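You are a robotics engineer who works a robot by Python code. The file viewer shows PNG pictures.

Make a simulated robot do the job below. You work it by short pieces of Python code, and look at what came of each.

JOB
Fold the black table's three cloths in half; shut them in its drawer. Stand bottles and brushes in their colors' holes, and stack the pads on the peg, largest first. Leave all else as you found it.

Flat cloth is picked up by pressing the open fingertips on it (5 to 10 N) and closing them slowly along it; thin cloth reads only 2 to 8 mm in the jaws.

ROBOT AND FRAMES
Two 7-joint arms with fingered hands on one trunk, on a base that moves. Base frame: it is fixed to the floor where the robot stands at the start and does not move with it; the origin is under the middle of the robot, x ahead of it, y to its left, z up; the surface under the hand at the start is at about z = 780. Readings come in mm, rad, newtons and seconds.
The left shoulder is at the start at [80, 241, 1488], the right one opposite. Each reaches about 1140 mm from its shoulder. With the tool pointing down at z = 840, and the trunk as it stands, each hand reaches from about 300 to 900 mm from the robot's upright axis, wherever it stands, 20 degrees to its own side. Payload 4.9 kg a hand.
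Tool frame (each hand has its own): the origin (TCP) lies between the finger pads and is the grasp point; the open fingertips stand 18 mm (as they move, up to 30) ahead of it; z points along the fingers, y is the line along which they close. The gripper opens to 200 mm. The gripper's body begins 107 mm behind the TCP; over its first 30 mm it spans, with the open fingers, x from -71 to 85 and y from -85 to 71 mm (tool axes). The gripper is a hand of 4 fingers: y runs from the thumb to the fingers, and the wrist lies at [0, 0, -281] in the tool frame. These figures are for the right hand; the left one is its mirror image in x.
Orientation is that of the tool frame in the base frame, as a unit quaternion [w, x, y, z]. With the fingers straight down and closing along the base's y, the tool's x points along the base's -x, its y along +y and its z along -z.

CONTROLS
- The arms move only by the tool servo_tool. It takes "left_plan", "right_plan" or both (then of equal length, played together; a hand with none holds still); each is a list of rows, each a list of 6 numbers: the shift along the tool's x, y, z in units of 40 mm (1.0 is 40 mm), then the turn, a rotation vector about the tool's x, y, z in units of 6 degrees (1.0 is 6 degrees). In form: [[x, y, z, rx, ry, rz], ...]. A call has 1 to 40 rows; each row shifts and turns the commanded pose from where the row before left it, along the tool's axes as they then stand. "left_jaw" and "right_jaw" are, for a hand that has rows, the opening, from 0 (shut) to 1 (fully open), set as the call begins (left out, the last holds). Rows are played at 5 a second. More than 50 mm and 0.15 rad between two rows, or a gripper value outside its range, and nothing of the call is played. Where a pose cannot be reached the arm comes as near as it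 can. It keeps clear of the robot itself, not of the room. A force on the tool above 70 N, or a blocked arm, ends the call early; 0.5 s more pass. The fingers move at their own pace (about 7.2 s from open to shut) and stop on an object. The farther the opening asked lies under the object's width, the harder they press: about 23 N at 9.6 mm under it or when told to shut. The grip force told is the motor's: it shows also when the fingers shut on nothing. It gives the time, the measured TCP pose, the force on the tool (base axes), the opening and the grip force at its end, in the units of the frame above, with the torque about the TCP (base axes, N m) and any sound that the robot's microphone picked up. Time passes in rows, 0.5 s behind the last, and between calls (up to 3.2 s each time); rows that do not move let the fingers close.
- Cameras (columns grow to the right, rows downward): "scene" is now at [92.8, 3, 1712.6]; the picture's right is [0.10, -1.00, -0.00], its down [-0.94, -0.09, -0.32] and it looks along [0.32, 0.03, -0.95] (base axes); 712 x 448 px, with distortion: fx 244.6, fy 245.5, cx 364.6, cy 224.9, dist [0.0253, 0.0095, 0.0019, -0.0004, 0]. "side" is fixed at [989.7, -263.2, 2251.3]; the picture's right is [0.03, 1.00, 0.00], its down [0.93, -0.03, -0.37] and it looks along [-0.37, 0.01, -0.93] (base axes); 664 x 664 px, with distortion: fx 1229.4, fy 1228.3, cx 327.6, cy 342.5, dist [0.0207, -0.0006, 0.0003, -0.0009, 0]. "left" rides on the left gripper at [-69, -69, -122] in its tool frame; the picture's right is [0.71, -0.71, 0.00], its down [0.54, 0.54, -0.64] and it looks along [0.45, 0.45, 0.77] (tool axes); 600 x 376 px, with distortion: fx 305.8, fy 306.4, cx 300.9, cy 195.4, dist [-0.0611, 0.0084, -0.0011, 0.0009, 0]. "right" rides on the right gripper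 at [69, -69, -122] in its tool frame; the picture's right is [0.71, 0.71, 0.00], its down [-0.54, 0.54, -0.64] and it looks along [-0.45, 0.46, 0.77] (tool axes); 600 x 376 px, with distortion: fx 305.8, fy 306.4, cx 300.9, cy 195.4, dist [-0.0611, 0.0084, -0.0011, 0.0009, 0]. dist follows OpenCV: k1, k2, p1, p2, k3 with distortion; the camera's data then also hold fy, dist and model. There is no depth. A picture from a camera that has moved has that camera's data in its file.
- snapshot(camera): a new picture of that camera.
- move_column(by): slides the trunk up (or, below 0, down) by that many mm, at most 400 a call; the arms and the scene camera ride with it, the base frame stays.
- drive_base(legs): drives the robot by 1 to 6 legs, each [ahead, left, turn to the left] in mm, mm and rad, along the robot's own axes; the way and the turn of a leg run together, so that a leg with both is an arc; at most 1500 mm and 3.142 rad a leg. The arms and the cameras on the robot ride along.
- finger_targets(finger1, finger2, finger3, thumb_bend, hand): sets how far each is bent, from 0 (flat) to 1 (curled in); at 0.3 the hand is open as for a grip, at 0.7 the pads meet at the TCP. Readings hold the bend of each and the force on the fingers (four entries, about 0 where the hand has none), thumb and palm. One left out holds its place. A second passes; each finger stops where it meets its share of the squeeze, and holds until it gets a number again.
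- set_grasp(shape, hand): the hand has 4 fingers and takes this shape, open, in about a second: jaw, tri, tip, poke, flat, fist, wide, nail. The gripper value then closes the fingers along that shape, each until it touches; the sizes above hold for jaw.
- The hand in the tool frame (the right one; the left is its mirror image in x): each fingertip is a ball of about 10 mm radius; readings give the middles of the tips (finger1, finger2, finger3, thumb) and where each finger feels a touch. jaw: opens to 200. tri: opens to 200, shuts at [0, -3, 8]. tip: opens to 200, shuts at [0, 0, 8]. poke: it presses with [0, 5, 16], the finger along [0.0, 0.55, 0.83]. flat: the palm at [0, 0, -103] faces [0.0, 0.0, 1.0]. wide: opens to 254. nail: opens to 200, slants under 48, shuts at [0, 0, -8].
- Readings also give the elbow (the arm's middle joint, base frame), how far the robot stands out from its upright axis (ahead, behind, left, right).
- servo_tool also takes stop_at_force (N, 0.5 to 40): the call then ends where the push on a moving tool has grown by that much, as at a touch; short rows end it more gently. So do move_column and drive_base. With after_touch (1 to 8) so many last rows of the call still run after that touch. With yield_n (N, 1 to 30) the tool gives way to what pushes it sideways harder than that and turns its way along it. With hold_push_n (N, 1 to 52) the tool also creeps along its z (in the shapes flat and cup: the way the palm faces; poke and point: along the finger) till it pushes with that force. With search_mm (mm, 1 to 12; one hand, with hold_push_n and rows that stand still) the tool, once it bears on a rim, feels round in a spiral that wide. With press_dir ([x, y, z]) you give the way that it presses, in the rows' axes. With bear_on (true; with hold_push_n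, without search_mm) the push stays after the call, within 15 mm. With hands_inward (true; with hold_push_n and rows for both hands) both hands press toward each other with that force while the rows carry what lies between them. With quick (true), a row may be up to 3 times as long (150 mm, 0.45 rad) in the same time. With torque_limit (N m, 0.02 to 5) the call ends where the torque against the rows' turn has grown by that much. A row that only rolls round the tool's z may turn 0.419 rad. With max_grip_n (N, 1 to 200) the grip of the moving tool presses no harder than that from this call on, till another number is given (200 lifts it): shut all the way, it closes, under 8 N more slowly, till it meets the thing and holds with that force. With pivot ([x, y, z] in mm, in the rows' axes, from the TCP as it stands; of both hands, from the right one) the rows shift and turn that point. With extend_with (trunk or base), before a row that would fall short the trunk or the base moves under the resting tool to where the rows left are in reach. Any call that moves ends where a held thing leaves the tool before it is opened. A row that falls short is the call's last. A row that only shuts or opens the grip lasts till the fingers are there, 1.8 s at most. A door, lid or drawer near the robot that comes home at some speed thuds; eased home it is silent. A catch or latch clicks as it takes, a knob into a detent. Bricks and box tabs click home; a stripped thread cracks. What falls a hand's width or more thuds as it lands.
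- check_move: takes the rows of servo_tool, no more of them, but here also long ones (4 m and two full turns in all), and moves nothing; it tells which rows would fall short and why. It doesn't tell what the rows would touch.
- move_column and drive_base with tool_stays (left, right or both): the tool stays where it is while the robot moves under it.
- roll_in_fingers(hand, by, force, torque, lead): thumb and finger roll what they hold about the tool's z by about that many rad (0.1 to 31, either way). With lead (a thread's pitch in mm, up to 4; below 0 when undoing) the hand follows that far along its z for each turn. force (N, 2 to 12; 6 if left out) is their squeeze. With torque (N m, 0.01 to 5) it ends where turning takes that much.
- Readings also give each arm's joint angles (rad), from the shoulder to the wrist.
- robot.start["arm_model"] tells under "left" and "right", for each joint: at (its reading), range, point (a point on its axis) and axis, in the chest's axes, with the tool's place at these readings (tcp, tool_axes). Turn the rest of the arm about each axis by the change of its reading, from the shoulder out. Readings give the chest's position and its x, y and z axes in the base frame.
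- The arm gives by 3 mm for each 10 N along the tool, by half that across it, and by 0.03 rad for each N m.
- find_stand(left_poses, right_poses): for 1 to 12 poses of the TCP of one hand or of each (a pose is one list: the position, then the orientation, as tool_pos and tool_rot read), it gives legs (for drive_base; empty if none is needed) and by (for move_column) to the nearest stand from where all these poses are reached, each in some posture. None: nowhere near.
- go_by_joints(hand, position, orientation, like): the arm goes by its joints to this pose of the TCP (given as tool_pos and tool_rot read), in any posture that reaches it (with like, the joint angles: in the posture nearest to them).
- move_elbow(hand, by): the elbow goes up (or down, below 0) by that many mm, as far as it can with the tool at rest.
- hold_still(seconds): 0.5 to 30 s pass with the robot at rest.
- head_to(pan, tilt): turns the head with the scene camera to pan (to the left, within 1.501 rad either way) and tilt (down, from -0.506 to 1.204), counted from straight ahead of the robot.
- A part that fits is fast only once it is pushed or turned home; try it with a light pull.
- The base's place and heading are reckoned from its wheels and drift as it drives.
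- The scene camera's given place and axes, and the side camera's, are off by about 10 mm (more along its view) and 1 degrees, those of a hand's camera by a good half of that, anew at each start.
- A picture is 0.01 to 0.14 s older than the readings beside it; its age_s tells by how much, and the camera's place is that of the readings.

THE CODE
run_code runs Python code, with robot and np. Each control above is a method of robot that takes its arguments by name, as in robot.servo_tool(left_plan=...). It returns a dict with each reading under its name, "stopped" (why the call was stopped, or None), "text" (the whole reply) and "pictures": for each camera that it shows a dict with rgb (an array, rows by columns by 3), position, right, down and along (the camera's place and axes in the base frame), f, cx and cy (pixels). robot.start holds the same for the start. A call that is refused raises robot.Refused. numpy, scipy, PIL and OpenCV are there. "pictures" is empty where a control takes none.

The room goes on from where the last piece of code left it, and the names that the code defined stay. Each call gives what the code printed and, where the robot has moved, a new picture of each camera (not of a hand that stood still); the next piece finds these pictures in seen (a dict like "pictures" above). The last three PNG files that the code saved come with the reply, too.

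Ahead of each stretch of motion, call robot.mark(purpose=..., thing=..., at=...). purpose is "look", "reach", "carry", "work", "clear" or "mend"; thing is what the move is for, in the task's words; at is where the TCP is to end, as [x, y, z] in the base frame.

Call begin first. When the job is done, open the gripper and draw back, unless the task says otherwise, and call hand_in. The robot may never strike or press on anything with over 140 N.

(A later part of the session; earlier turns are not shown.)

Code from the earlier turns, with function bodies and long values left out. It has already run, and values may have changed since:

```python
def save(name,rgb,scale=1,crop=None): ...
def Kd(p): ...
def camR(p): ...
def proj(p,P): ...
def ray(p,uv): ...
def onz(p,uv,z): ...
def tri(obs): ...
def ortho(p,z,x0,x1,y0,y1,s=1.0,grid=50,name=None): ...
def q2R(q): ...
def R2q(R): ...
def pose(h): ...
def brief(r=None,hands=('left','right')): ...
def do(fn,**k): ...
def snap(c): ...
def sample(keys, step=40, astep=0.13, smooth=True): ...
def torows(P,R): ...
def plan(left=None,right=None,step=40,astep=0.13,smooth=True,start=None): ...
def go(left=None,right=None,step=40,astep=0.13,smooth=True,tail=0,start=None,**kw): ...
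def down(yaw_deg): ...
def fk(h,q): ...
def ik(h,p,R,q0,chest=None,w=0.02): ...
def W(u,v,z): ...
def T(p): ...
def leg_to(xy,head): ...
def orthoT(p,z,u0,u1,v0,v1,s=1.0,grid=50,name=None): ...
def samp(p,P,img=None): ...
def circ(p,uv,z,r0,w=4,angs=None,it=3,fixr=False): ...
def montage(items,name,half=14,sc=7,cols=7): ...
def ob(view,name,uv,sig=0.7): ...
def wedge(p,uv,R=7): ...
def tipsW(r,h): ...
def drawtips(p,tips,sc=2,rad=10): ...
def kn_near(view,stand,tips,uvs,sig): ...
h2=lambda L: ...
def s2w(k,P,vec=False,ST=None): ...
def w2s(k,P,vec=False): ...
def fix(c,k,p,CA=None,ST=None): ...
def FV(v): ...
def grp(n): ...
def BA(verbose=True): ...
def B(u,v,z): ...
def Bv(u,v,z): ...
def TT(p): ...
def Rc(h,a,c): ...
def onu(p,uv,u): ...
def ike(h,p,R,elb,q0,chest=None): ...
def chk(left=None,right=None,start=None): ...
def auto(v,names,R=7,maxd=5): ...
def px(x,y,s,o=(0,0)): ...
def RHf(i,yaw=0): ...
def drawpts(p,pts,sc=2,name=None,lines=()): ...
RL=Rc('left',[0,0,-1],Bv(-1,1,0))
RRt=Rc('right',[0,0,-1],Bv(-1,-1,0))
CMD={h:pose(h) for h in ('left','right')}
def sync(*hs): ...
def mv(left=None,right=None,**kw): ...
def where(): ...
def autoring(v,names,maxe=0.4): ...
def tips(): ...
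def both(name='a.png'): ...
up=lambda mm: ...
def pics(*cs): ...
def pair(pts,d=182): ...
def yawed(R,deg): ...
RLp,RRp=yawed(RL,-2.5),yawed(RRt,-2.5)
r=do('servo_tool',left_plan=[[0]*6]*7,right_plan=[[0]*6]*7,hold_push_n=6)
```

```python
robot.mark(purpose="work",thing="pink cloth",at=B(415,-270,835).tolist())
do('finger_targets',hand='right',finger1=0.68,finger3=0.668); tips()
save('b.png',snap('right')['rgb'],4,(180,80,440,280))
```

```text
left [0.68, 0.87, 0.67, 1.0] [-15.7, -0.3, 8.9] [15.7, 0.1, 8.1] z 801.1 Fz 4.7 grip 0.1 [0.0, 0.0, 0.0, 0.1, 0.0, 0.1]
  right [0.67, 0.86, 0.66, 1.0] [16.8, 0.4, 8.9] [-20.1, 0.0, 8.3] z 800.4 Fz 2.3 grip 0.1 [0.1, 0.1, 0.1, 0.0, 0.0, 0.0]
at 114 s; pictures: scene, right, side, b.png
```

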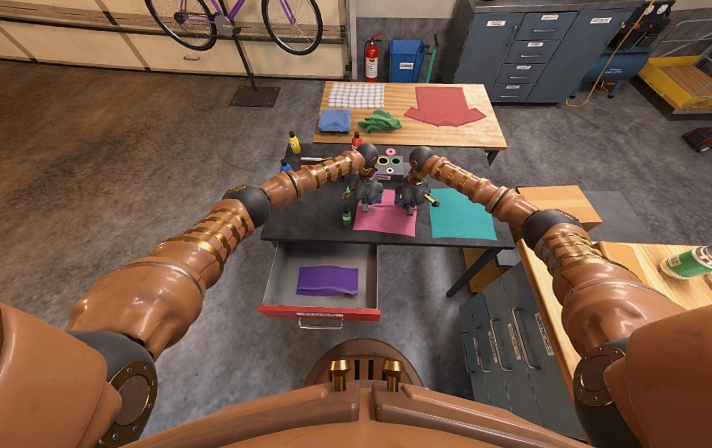

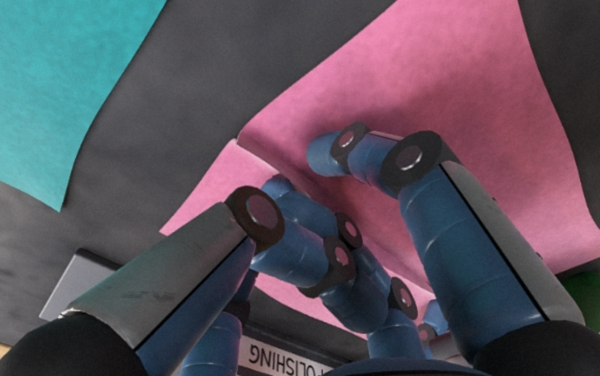

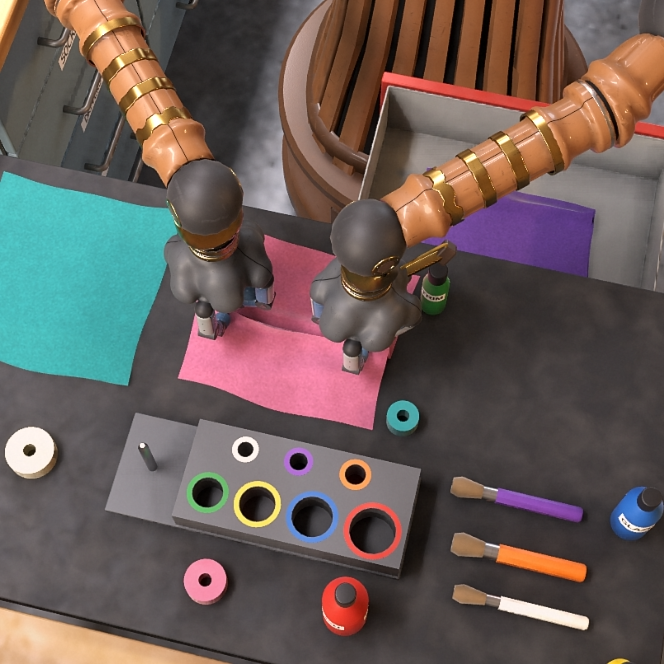

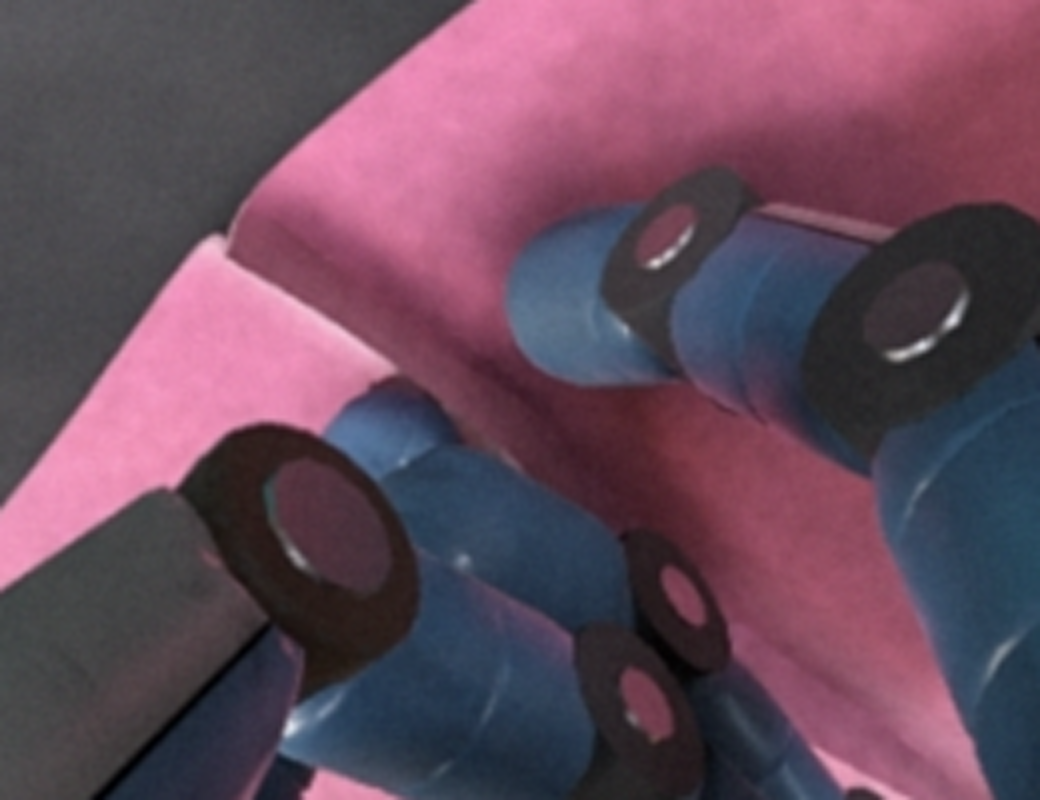

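```python
do('finger_targets',hand='right',finger1=0.725,finger3=0.725); tips()
do('finger_targets',hand='left',finger1=0.725,finger3=0.725); tips()
sync()
mv(left=[(B(423,-87,806),RLp),(B(423,-87,840),RLp)],right=[(B(415,-270,806),RRp),(B(415,-270,840),RRp)],step=[3,10]); tips(); where()
both()
```

```text
left [0.68, 0.86, 0.67, 1.0] [-15.7, -0.3, 8.9] [15.7, 0.1, 8.1] z 801.1 Fz 4.8 grip 0.0 [0.1, 0.0, 0.1, 0.0, 0.0, 0.0]
  right [0.71, 0.86, 0.69, 1.0] [8.9, 0.1, 6.8] [-12.5, 0.2, 7.8] z 800.2 Fz 1.9 grip 0.1 [0.0, 0.0, 0.0, 0.0, 0.1, 0.0]
  left [0.7, 0.87, 0.69, 1.0] [-9.6, 0.2, 8.5] [11.8, 0.1, 8.3] z 800.6 Fz 4.1 grip 0.0 [0.0, 0.1, 0.0, 0.1, 0.0, 0.2]
  right [0.7, 0.87, 0.69, 1.0] [9.6, 0.4, 6.1] [-10.6, -0.5, 7.7] z 800.1 Fz 1.9 grip 0.1 [0.0, 0.0, 0.0, 0.0, 0.1, 0.0]
  left [0.7, 0.87, 0.7, 1.0] [-9.4, -0.4, 6.8] [9.6, 0.4, 7.8] z 838.3 Fz -1.4 grip 0.0 [0.1, 0.1, 0.0, 0.1, 0.0, 0.0]
  right [0.71, 0.87, 0.7, 1.0] [9.3, -0.8, 7.3] [-9.4, -0.2, 8.6] z 839.5 Fz -0.4 grip 0.1 [0.0, 0.1, 0.0, 0.0, 0.0, 0.0]
t 118.1 stopped: None chest z 1409.7
  left at [422.7 -87.1 838.3] cmd [423. -87. 840.] rot err 0.3 F [ 0.8  0.8 -1.4] open 58.0 grip 0.0 ff [0.1, 0.1, 0.0, 0.1, 0.0, 0.0]
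      q [0.265, 1.021, -1.435, 1.189, 1.007, -1.48, -0.735] elbow [ 129.3  207.  1181. ]
  right at [ 414.5 -269.7  839.5] cmd [ 415. -270.  840.] rot err 0.3 F [-0.4  0.5 -0.4] open 57.4 grip 0.1 ff [0.0, 0.1, 0.0, 0.0, 0.0, 0.0]
      q [0.654, 1.009, -1.539, 1.403, 1.007, -1.506, -0.745] elbow [  94.  -534.1 1172. ]
at 118 s; pictures: scene, right, left, side, a.png
```

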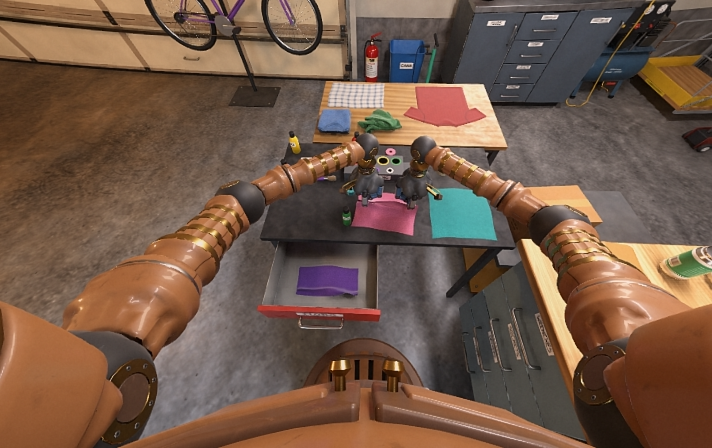

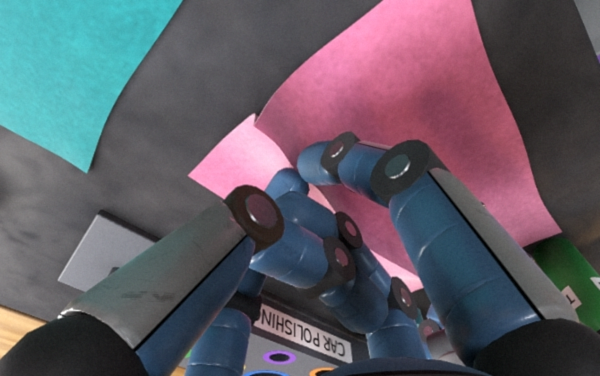

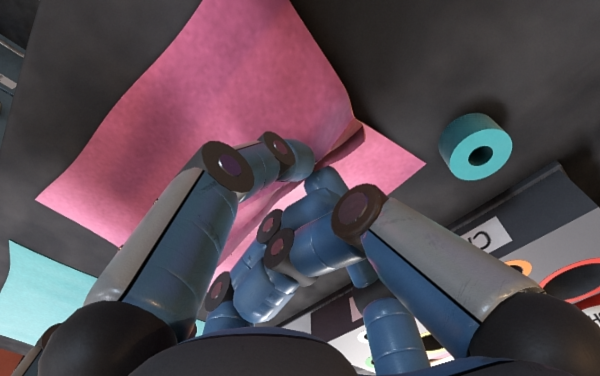

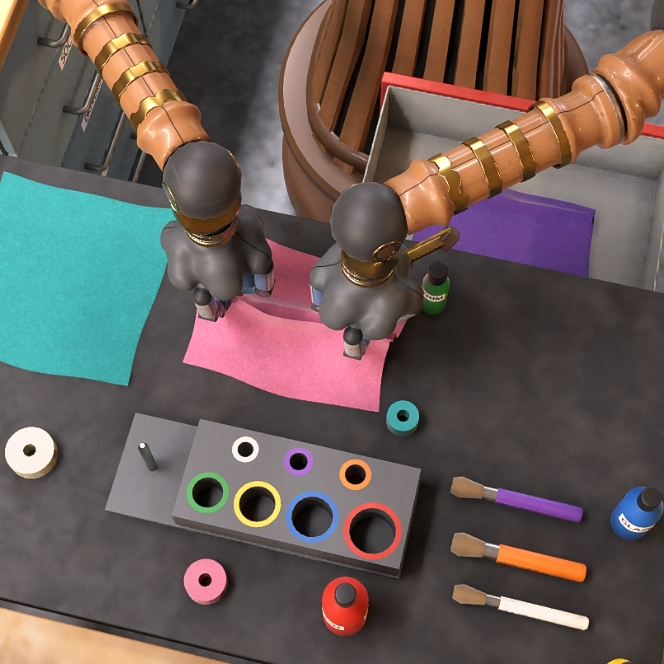

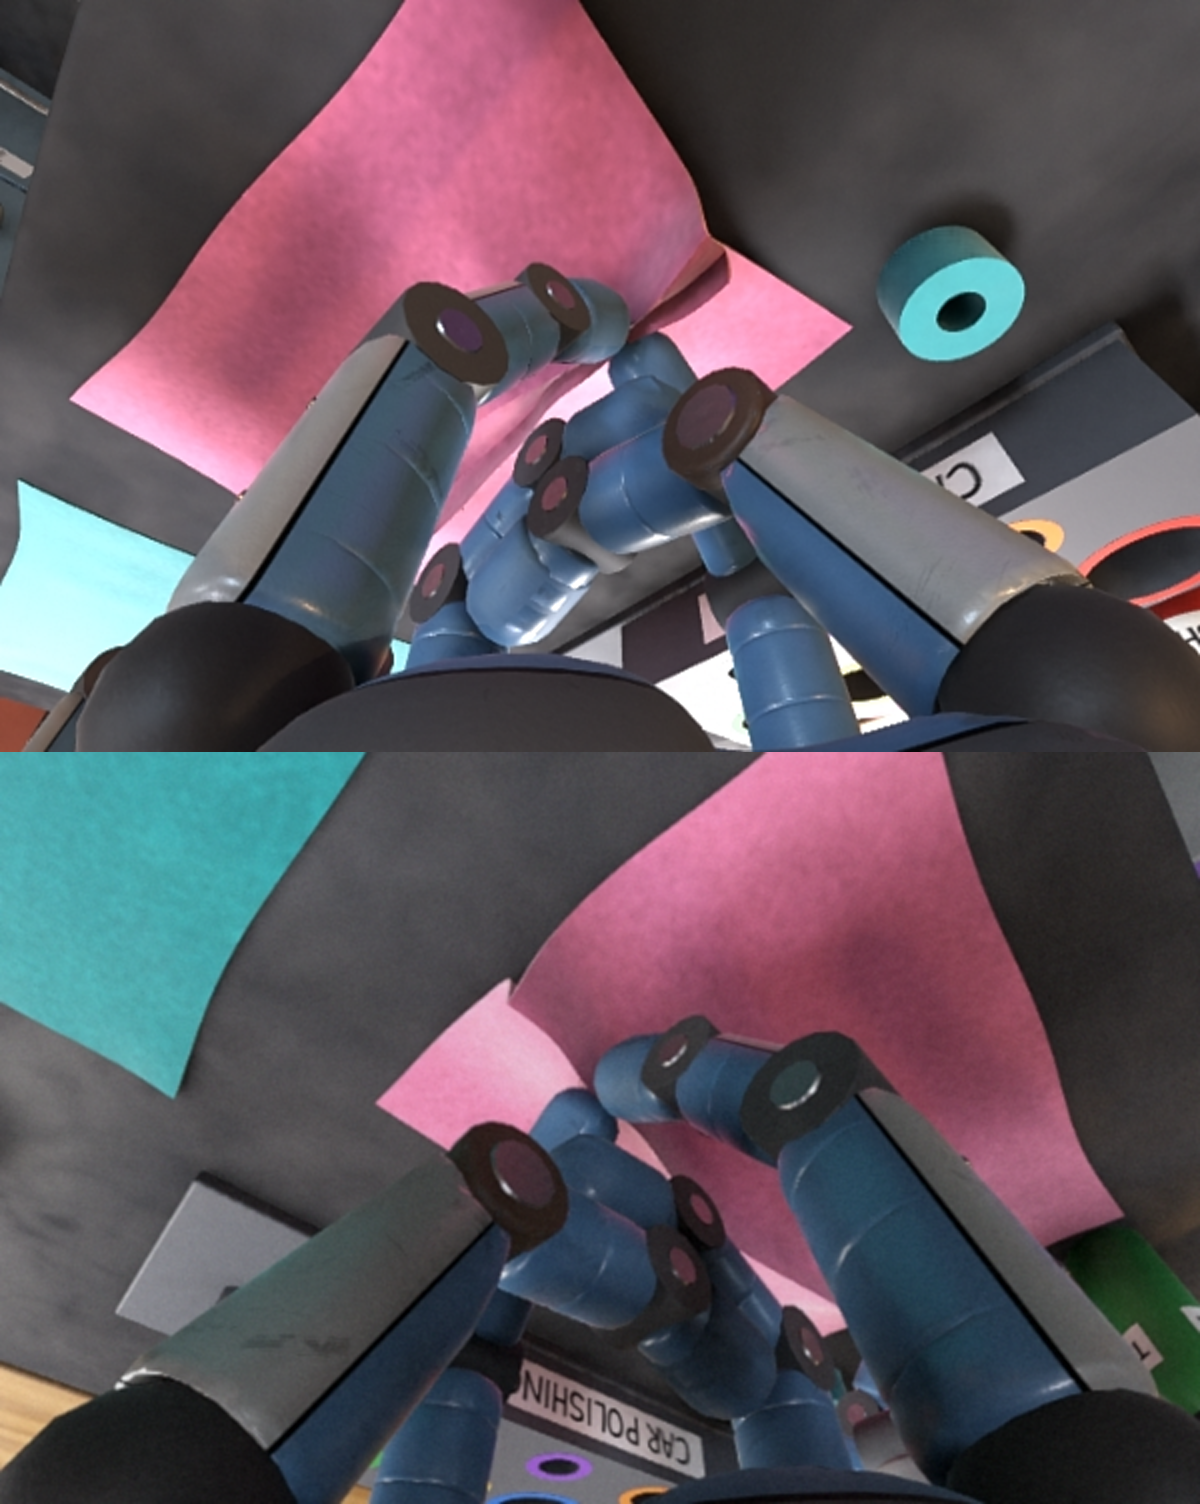

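```python
robot.mark(purpose="carry",thing="pink cloth",at=B(170,149,675).tolist())
mv(left=[(B(419,-100,950),RL)],right=[(B(419,-283,950),RRt)],step=16); where()
sd_,l_,r_,sc_=pics('side','left','right','scene')
save('a.png',sc_['rgb'],10,(335,150,445,230))
save('b.png',sd_['rgb'],5,(150,220,430,400))
```

```text
t 120.4 stopped: None chest z 1408.6
  left at [ 418.8 -100.1  948.5] cmd [ 419. -100.  950.] rot err 0.2 F [ 0.7  0.7 -1.5] open 58.3 grip 0.1 ff [0.0, 0.0, 0.0, 0.0, 0.0, 0.0]
      q [0.281, 1.121, -1.374, 1.346, 1.082, -1.644, -0.597] elbow [ 149.3  220.8 1222. ]
  right at [ 418.7 -282.6  949.2] cmd [ 419. -283.  950.] rot err 0.3 F [-1.1 -2.6  0.3] open 57.4 grip 0.2 ff [0.0, 0.1, 0.0, 0.0, 0.1, 0.0]
      q [0.693, 1.117, -1.461, 1.545, 1.108, -1.651, -0.737] elbow [ 106.1 -562.9 1217. ]
at 122 s; pictures: scene, right, left, side, a.png, b.png
```

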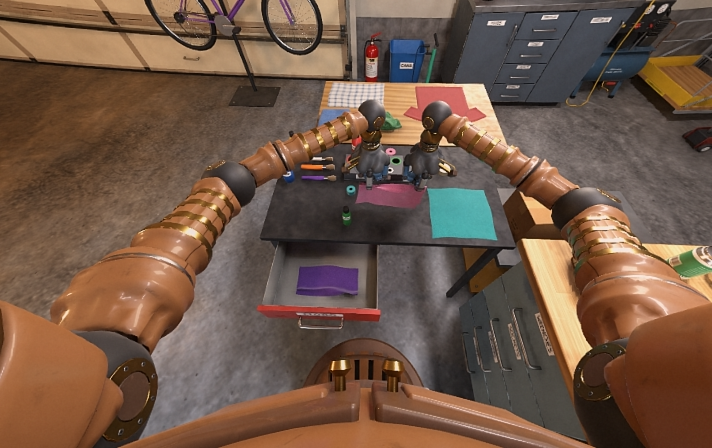

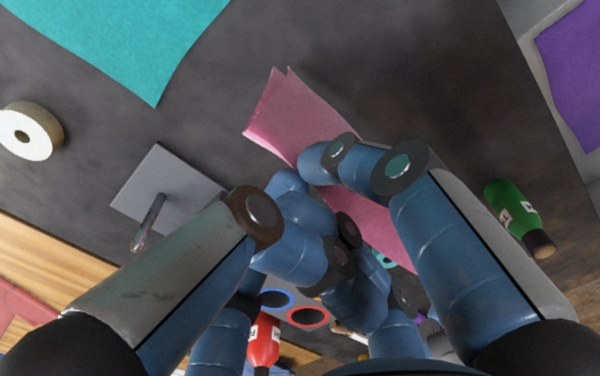

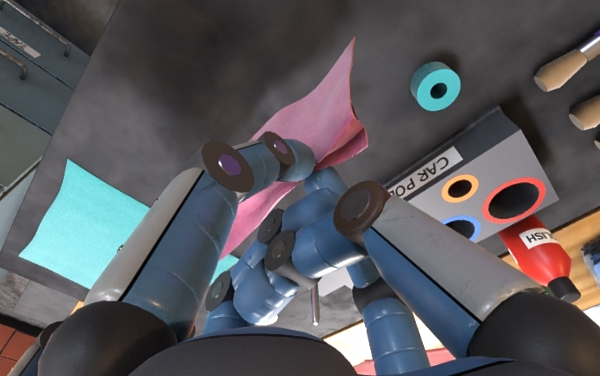

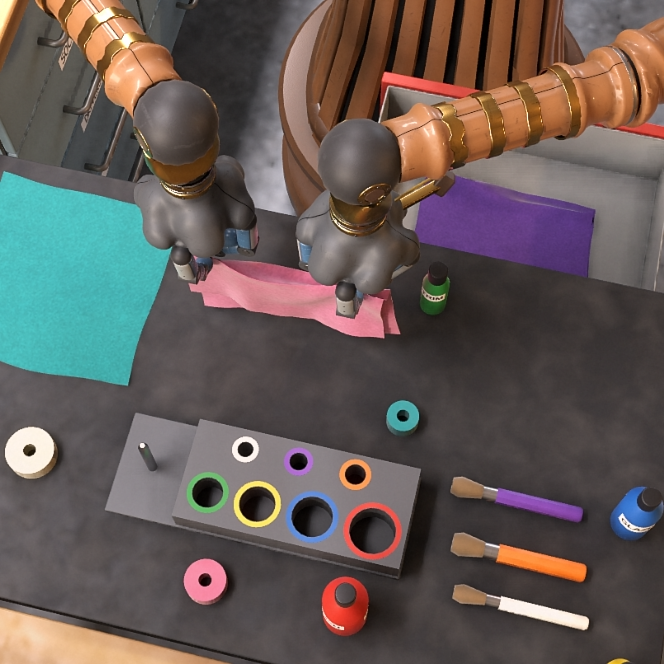

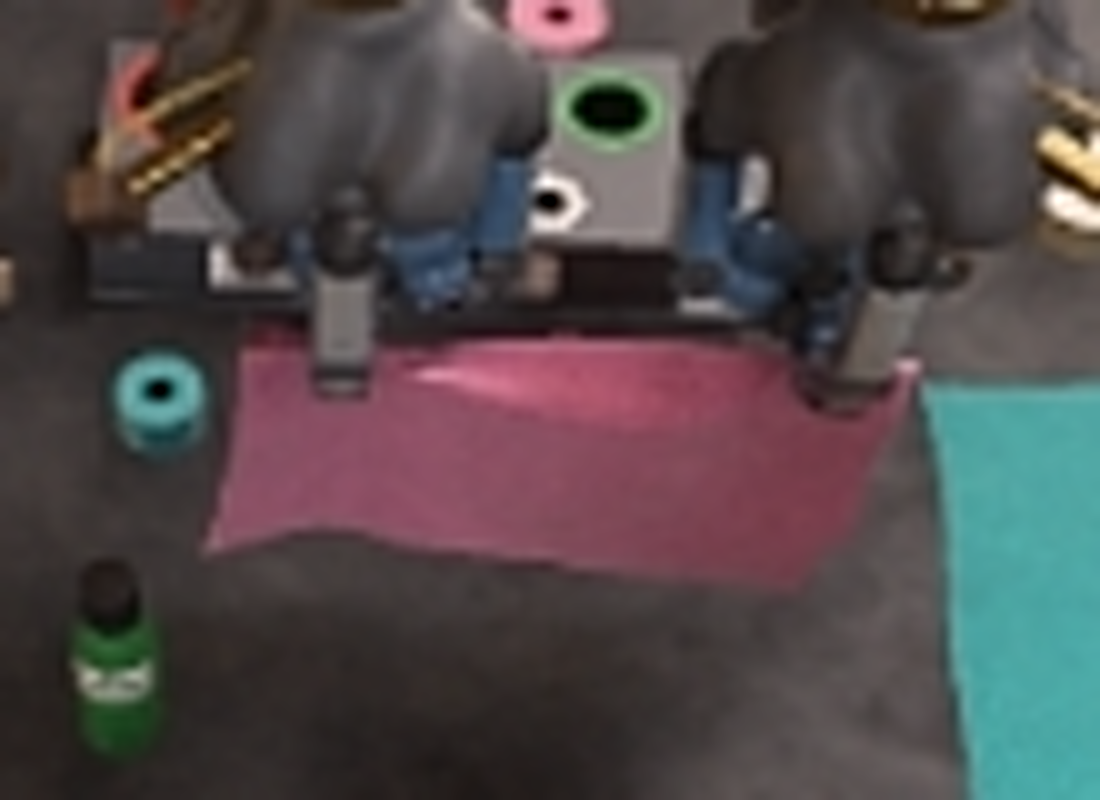

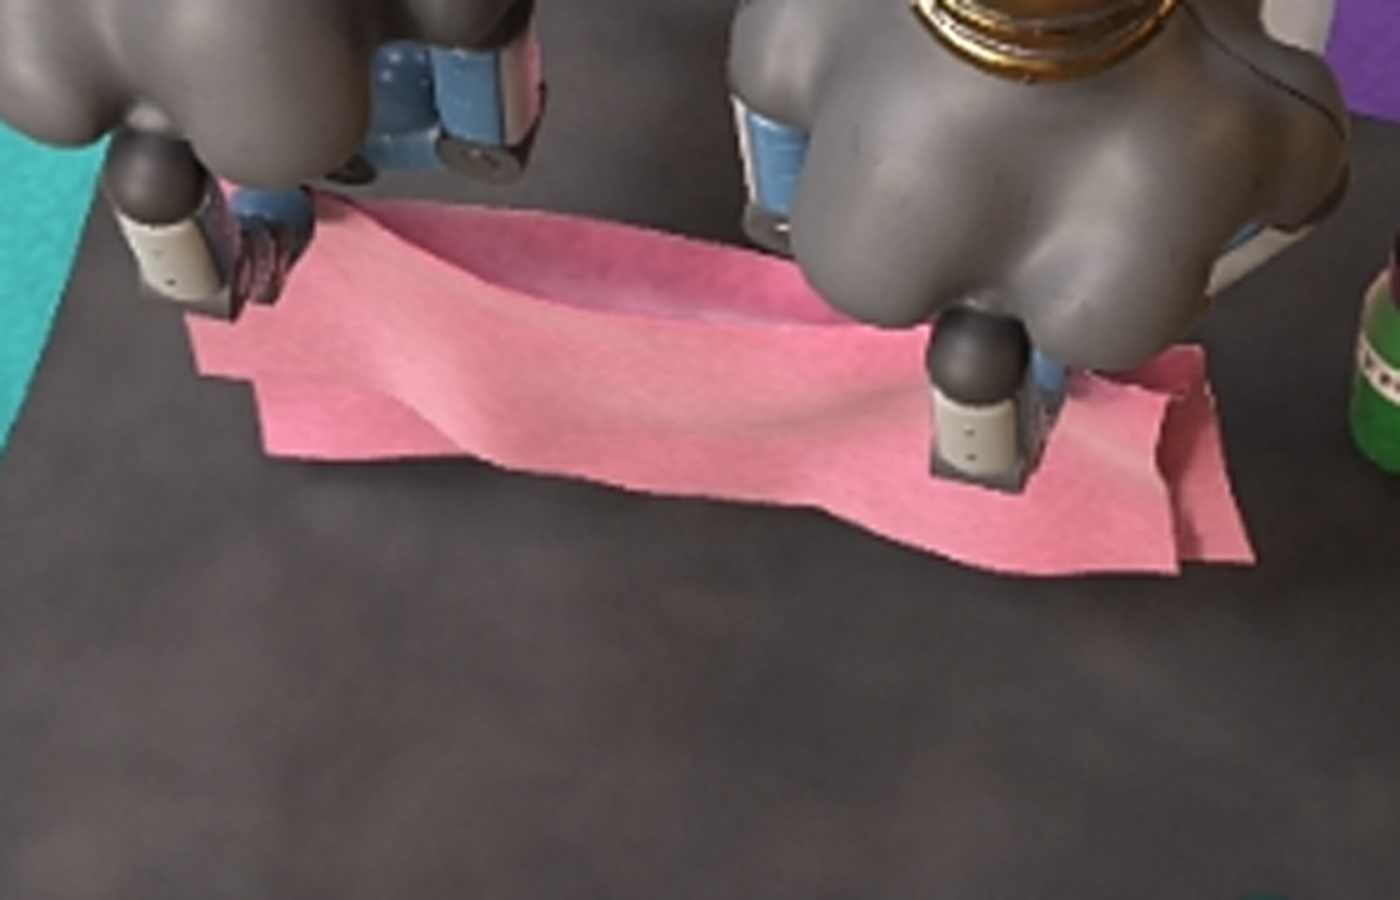

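```python
o=(150,220)
for nm,ob_ in (('near right',[(sd_,px(265,456,5,o)),(r_,(289,66))]),('far right',[(sd_,px(199,374,5,o)),(r_,(274,66))]),('near left',[(sd_,px(1256,563,5,o)),(l_,(355,36.5))]),('near left',[(sd_,px(1256,563,5,o)),(sc_,px(205,555,10,(335,150)))]),('near right',[(sd_,px(265,456,5,o)),(sc_,px(798,590,10,(335,150)))]),('alt far right',[(sd_,px(199,374,5,o)),(r_,(289,66))]),('alt near right',[(sd_,px(265,456,5,o)),(r_,(274,66))])):
    X,e=tri(ob_); print(nm,T(X),e)
print('far left',[onu(sd_,px(1179,574,5,o),u) for u in (415,425,435)])
save('a.png',r_['rgb'],5,(220,40,440,260)); save('b.png',l_['rgb'],5,(220,20,440,260))
```

```text
near right [ 424.1 -298.5  783.6] [3.4, 3.4]
far right [ 422.1 -313.6  822.5] [2.2, 2.2]
near left [415.  -41.9 829.4] [0.6, 0.6]
near left [409.9 -42.7 816.9] [1.0, 1.0]
near right [ 425.9 -301.6  783.4] [0.2, 0.2]
alt far right [ 417.6 -309.5  819.9] [8.0, 8.0]
alt near right [ 429.2 -303.3  787.7] [3.2, 3.2]
far left [array([[415. , -60.4, 811.5]]), array([[425. , -59.1, 835.8]]), array([[435. , -57.7, 860.1]])]
at 122 s; pictures: a.png, b.png
```

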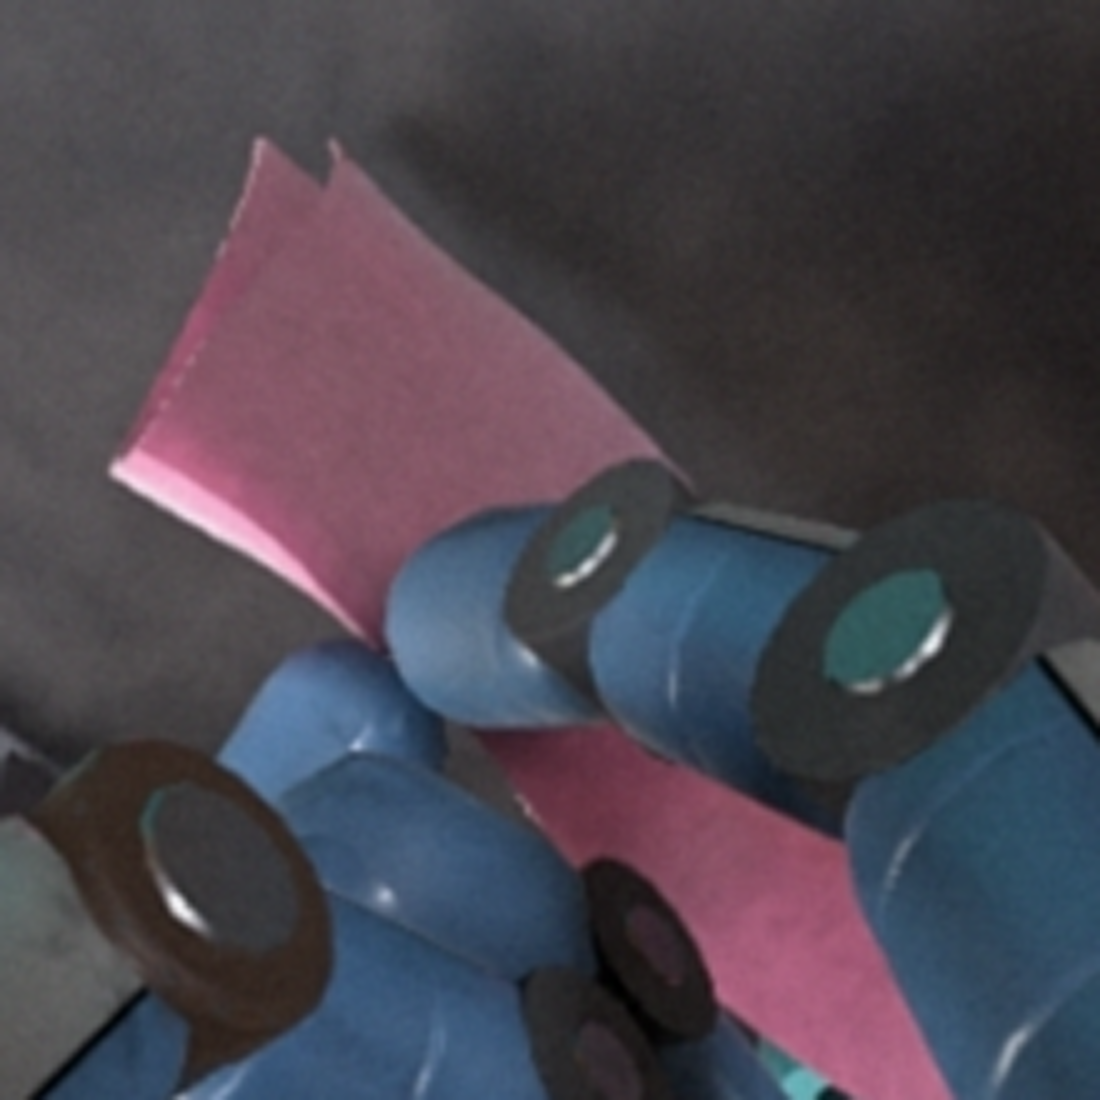

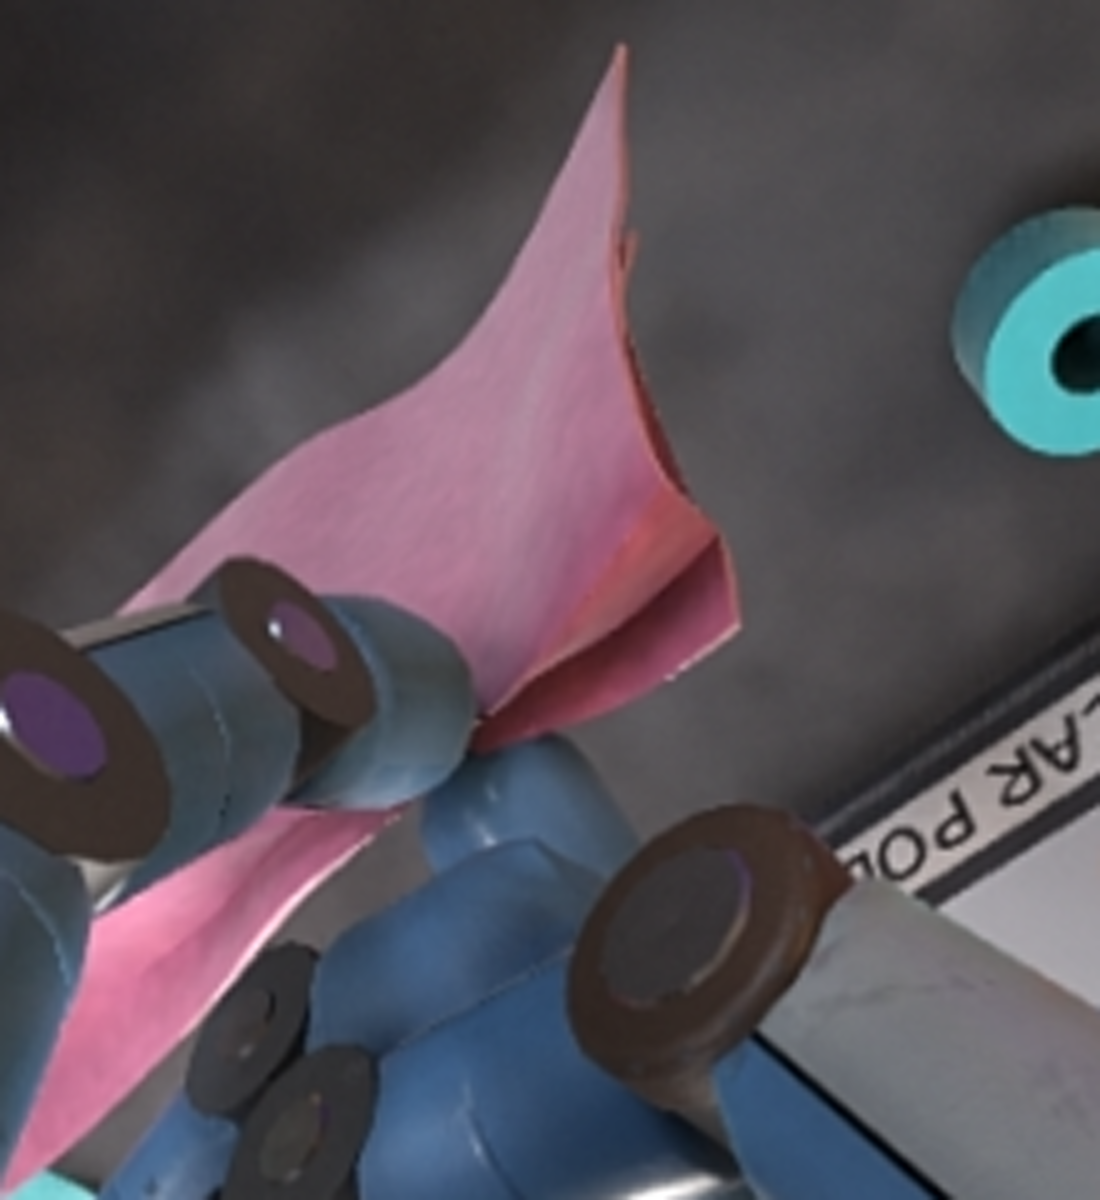

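```python
robot.mark(purpose="mend",thing="pink cloth",at=B(475,-296,803).tolist())
path=[(320,-205,962),(338,-205,935),(362,-205,905),(470,-205,808),(476,-205,803)]
print(chk(**pair(path,183)).split('\n')[0])
mv(**pair(path,183),step=[20,13,13,13,6]); where(); tips()
sd_,l_,r_,sc_=pics('side','left','right','scene')
both()
orthoT(sc_,783,250,600,-400,0,2.5,name='b.png');
```

```text
every row is in reach
t 127.8 stopped: None chest z 1409.8
  left at [ 476.3 -114.5  802.3] cmd [ 476.  -113.5  803. ] rot err 0.2 F [-0.9  0.6  2.8] open 58.0 grip 0.0 ff [0.0, 0.1, 0.1, 0.0, 0.0, 0.1]
      q [0.03, 1.058, -1.349, 0.766, 1.054, -1.347, -0.859] elbow [ 145.5  118.1 1198. ]
  right at [ 476.3 -295.6  802.6] cmd [ 476.  -296.5  803. ] rot err 0.3 F [-0.3 -1.6  1.4] open 57.4 grip 0.0 ff [0.0, 0.0, 0.1, 0.0, 0.1, 0.0]
      q [0.534, 1.03, -1.492, 1.089, 1.051, -1.384, -0.96] elbow [ 119.8 -495.9 1182. ]
  left [0.7, 0.87, 0.7, 1.0] [-9.4, -0.4, 6.8] [11.3, 0.4, 8.0] z 802.3 Fz 2.8 grip 0.0 [0.0, 0.1, 0.1, 0.0, 0.0, 0.1]
  right [0.71, 0.86, 0.7, 1.0] [9.3, -0.8, 7.3] [-9.4, -0.2, 8.6] z 802.6 Fz 1.4 grip 0.0 [0.0, 0.0, 0.1, 0.0, 0.1, 0.0]
at 128 s; pictures: scene, right, left, side, a.png, b.png
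```

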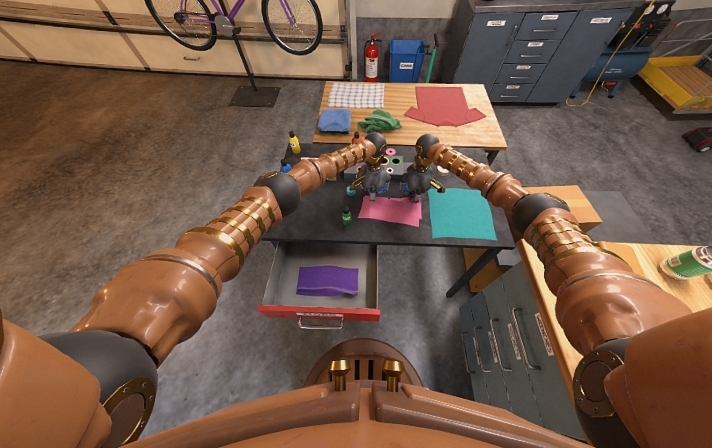

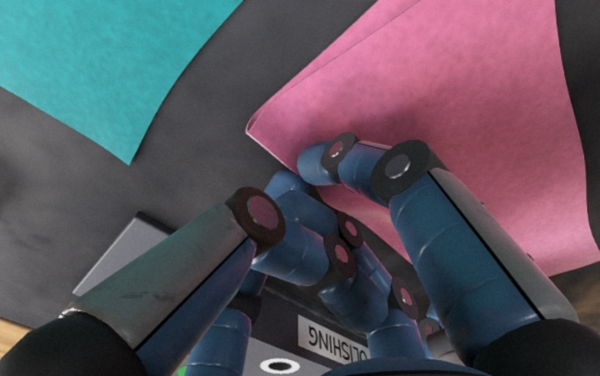

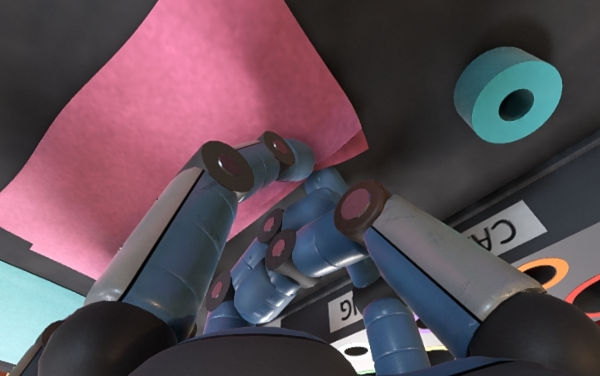

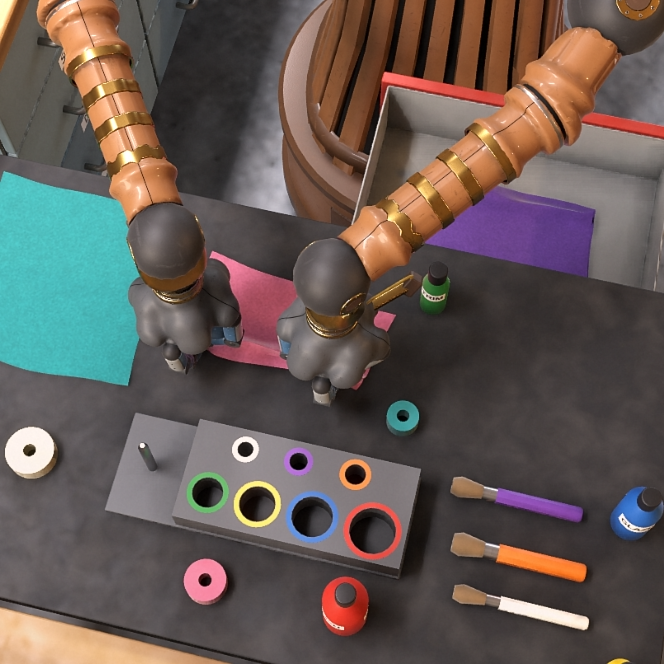

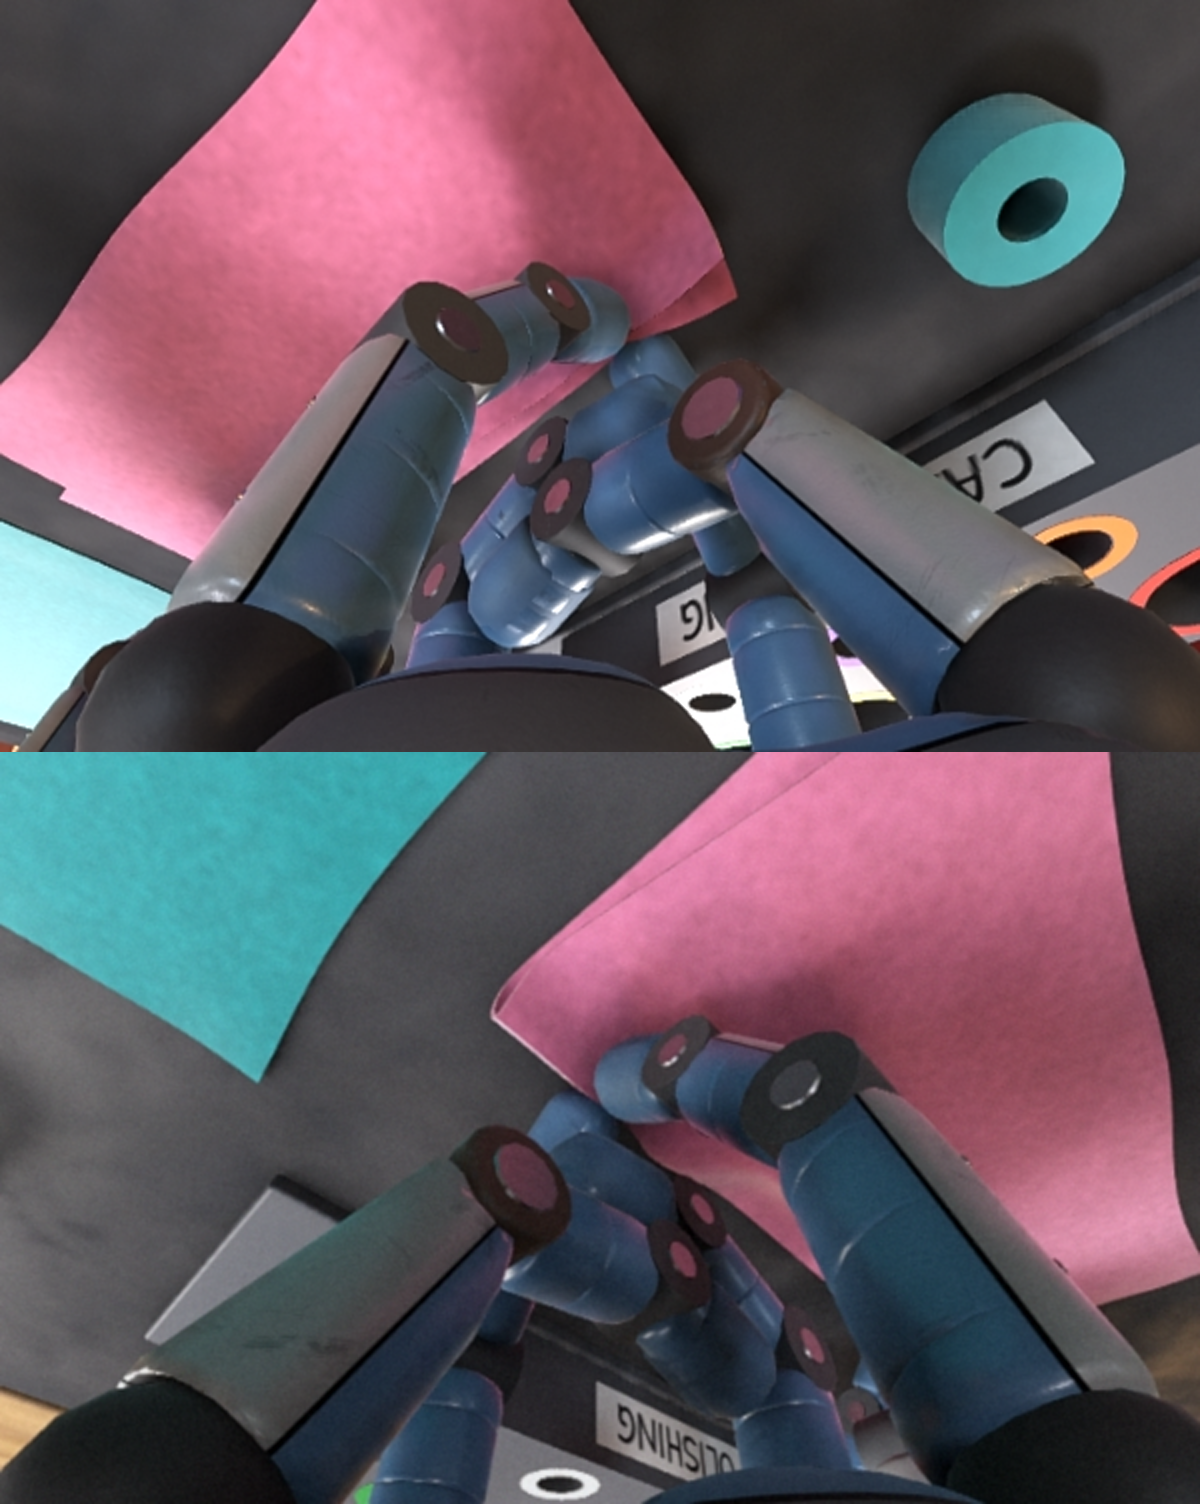

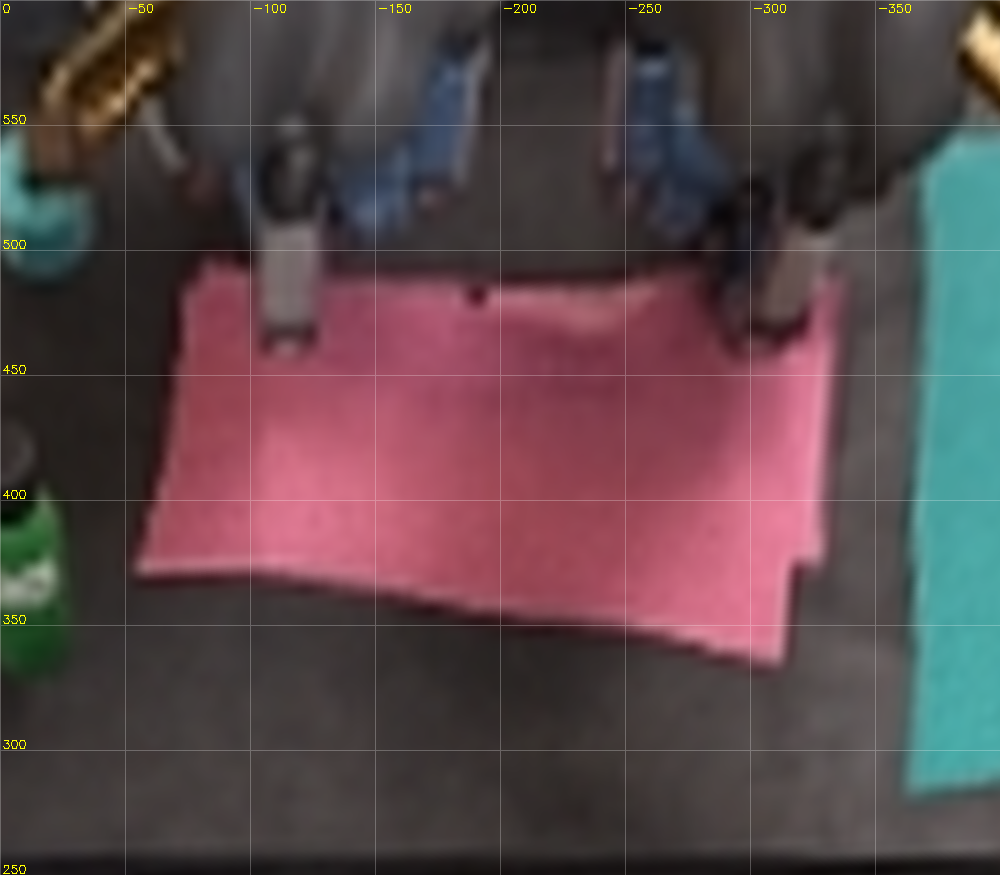

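```python
pR=CMD['right'][0].copy()
mv(right=[(pR+[0,0,3],None)],step=3)
do('finger_targets',hand='right',finger1=0.57,finger3=0.70); tips()
mv(right=[(pR+[0,0,-2.3],None)],step=2,tail=2); tips(); where()
save('a.png',snap('right')['rgb'],2)
orthoT(pics('scene')[0],783,250,600,-400,0,2.5,name='b.png');
```

```text
left [0.7, 0.87, 0.7, 1.0] [-9.4, -0.4, 6.8] [11.3, 0.4, 8.0] z 802.2 Fz 3.0 grip 0.1 [0.0, 0.0, 0.1, 0.0, 0.0, 0.1]
  right [0.63, 0.86, 0.7, 1.0] [28.6, -0.5, 7.3] [-10.7, 0.1, 9.2] z 805.2 Fz 0.3 grip 0.0 [0.1, 0.0, 0.0, 0.0, 0.0, 0.0]
  left [0.7, 0.87, 0.7, 1.0] [-9.4, -0.4, 6.8] [11.3, 0.4, 8.0] z 802.2 Fz 2.9 grip 0.1 [0.0, 0.0, 0.0, 0.0, 0.0, 0.1]
  right [0.57, 0.86, 0.7, 1.0] [43.8, 0.3, 7.8] [-10.7, 0.1, 9.2] z 800.5 Fz 2.7 grip 0.1 [0.1, 0.0, 0.1, 0.0, 0.1, 0.0]
t 131.4 stopped: None chest z 1409.8
  left at [ 476.4 -114.5  802.2] cmd [ 476.  -113.5  803. ] rot err 0.2 F [-0.9  0.7  2.9] open 58.0 grip 0.1 ff [0.0, 0.0, 0.0, 0.0, 0.0, 0.1]
      q [0.03, 1.058, -1.349, 0.766, 1.054, -1.346, -0.859] elbow [ 145.5  118.1 1198. ]
  right at [ 476.3 -295.6  800.5] cmd [ 476.  -296.5  800.7] rot err 0.3 F [-0.5 -1.9  2.7] open 70.2 grip 0.1 ff [0.1, 0.0, 0.1, 0.0, 0.1, 0.0]
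      q [0.531, 1.026, -1.491, 1.082, 1.049, -1.382, -0.963] elbow [ 119.5 -494.9 1181. ]
at 131 s; pictures: scene, right, side, a.png, b.png
```

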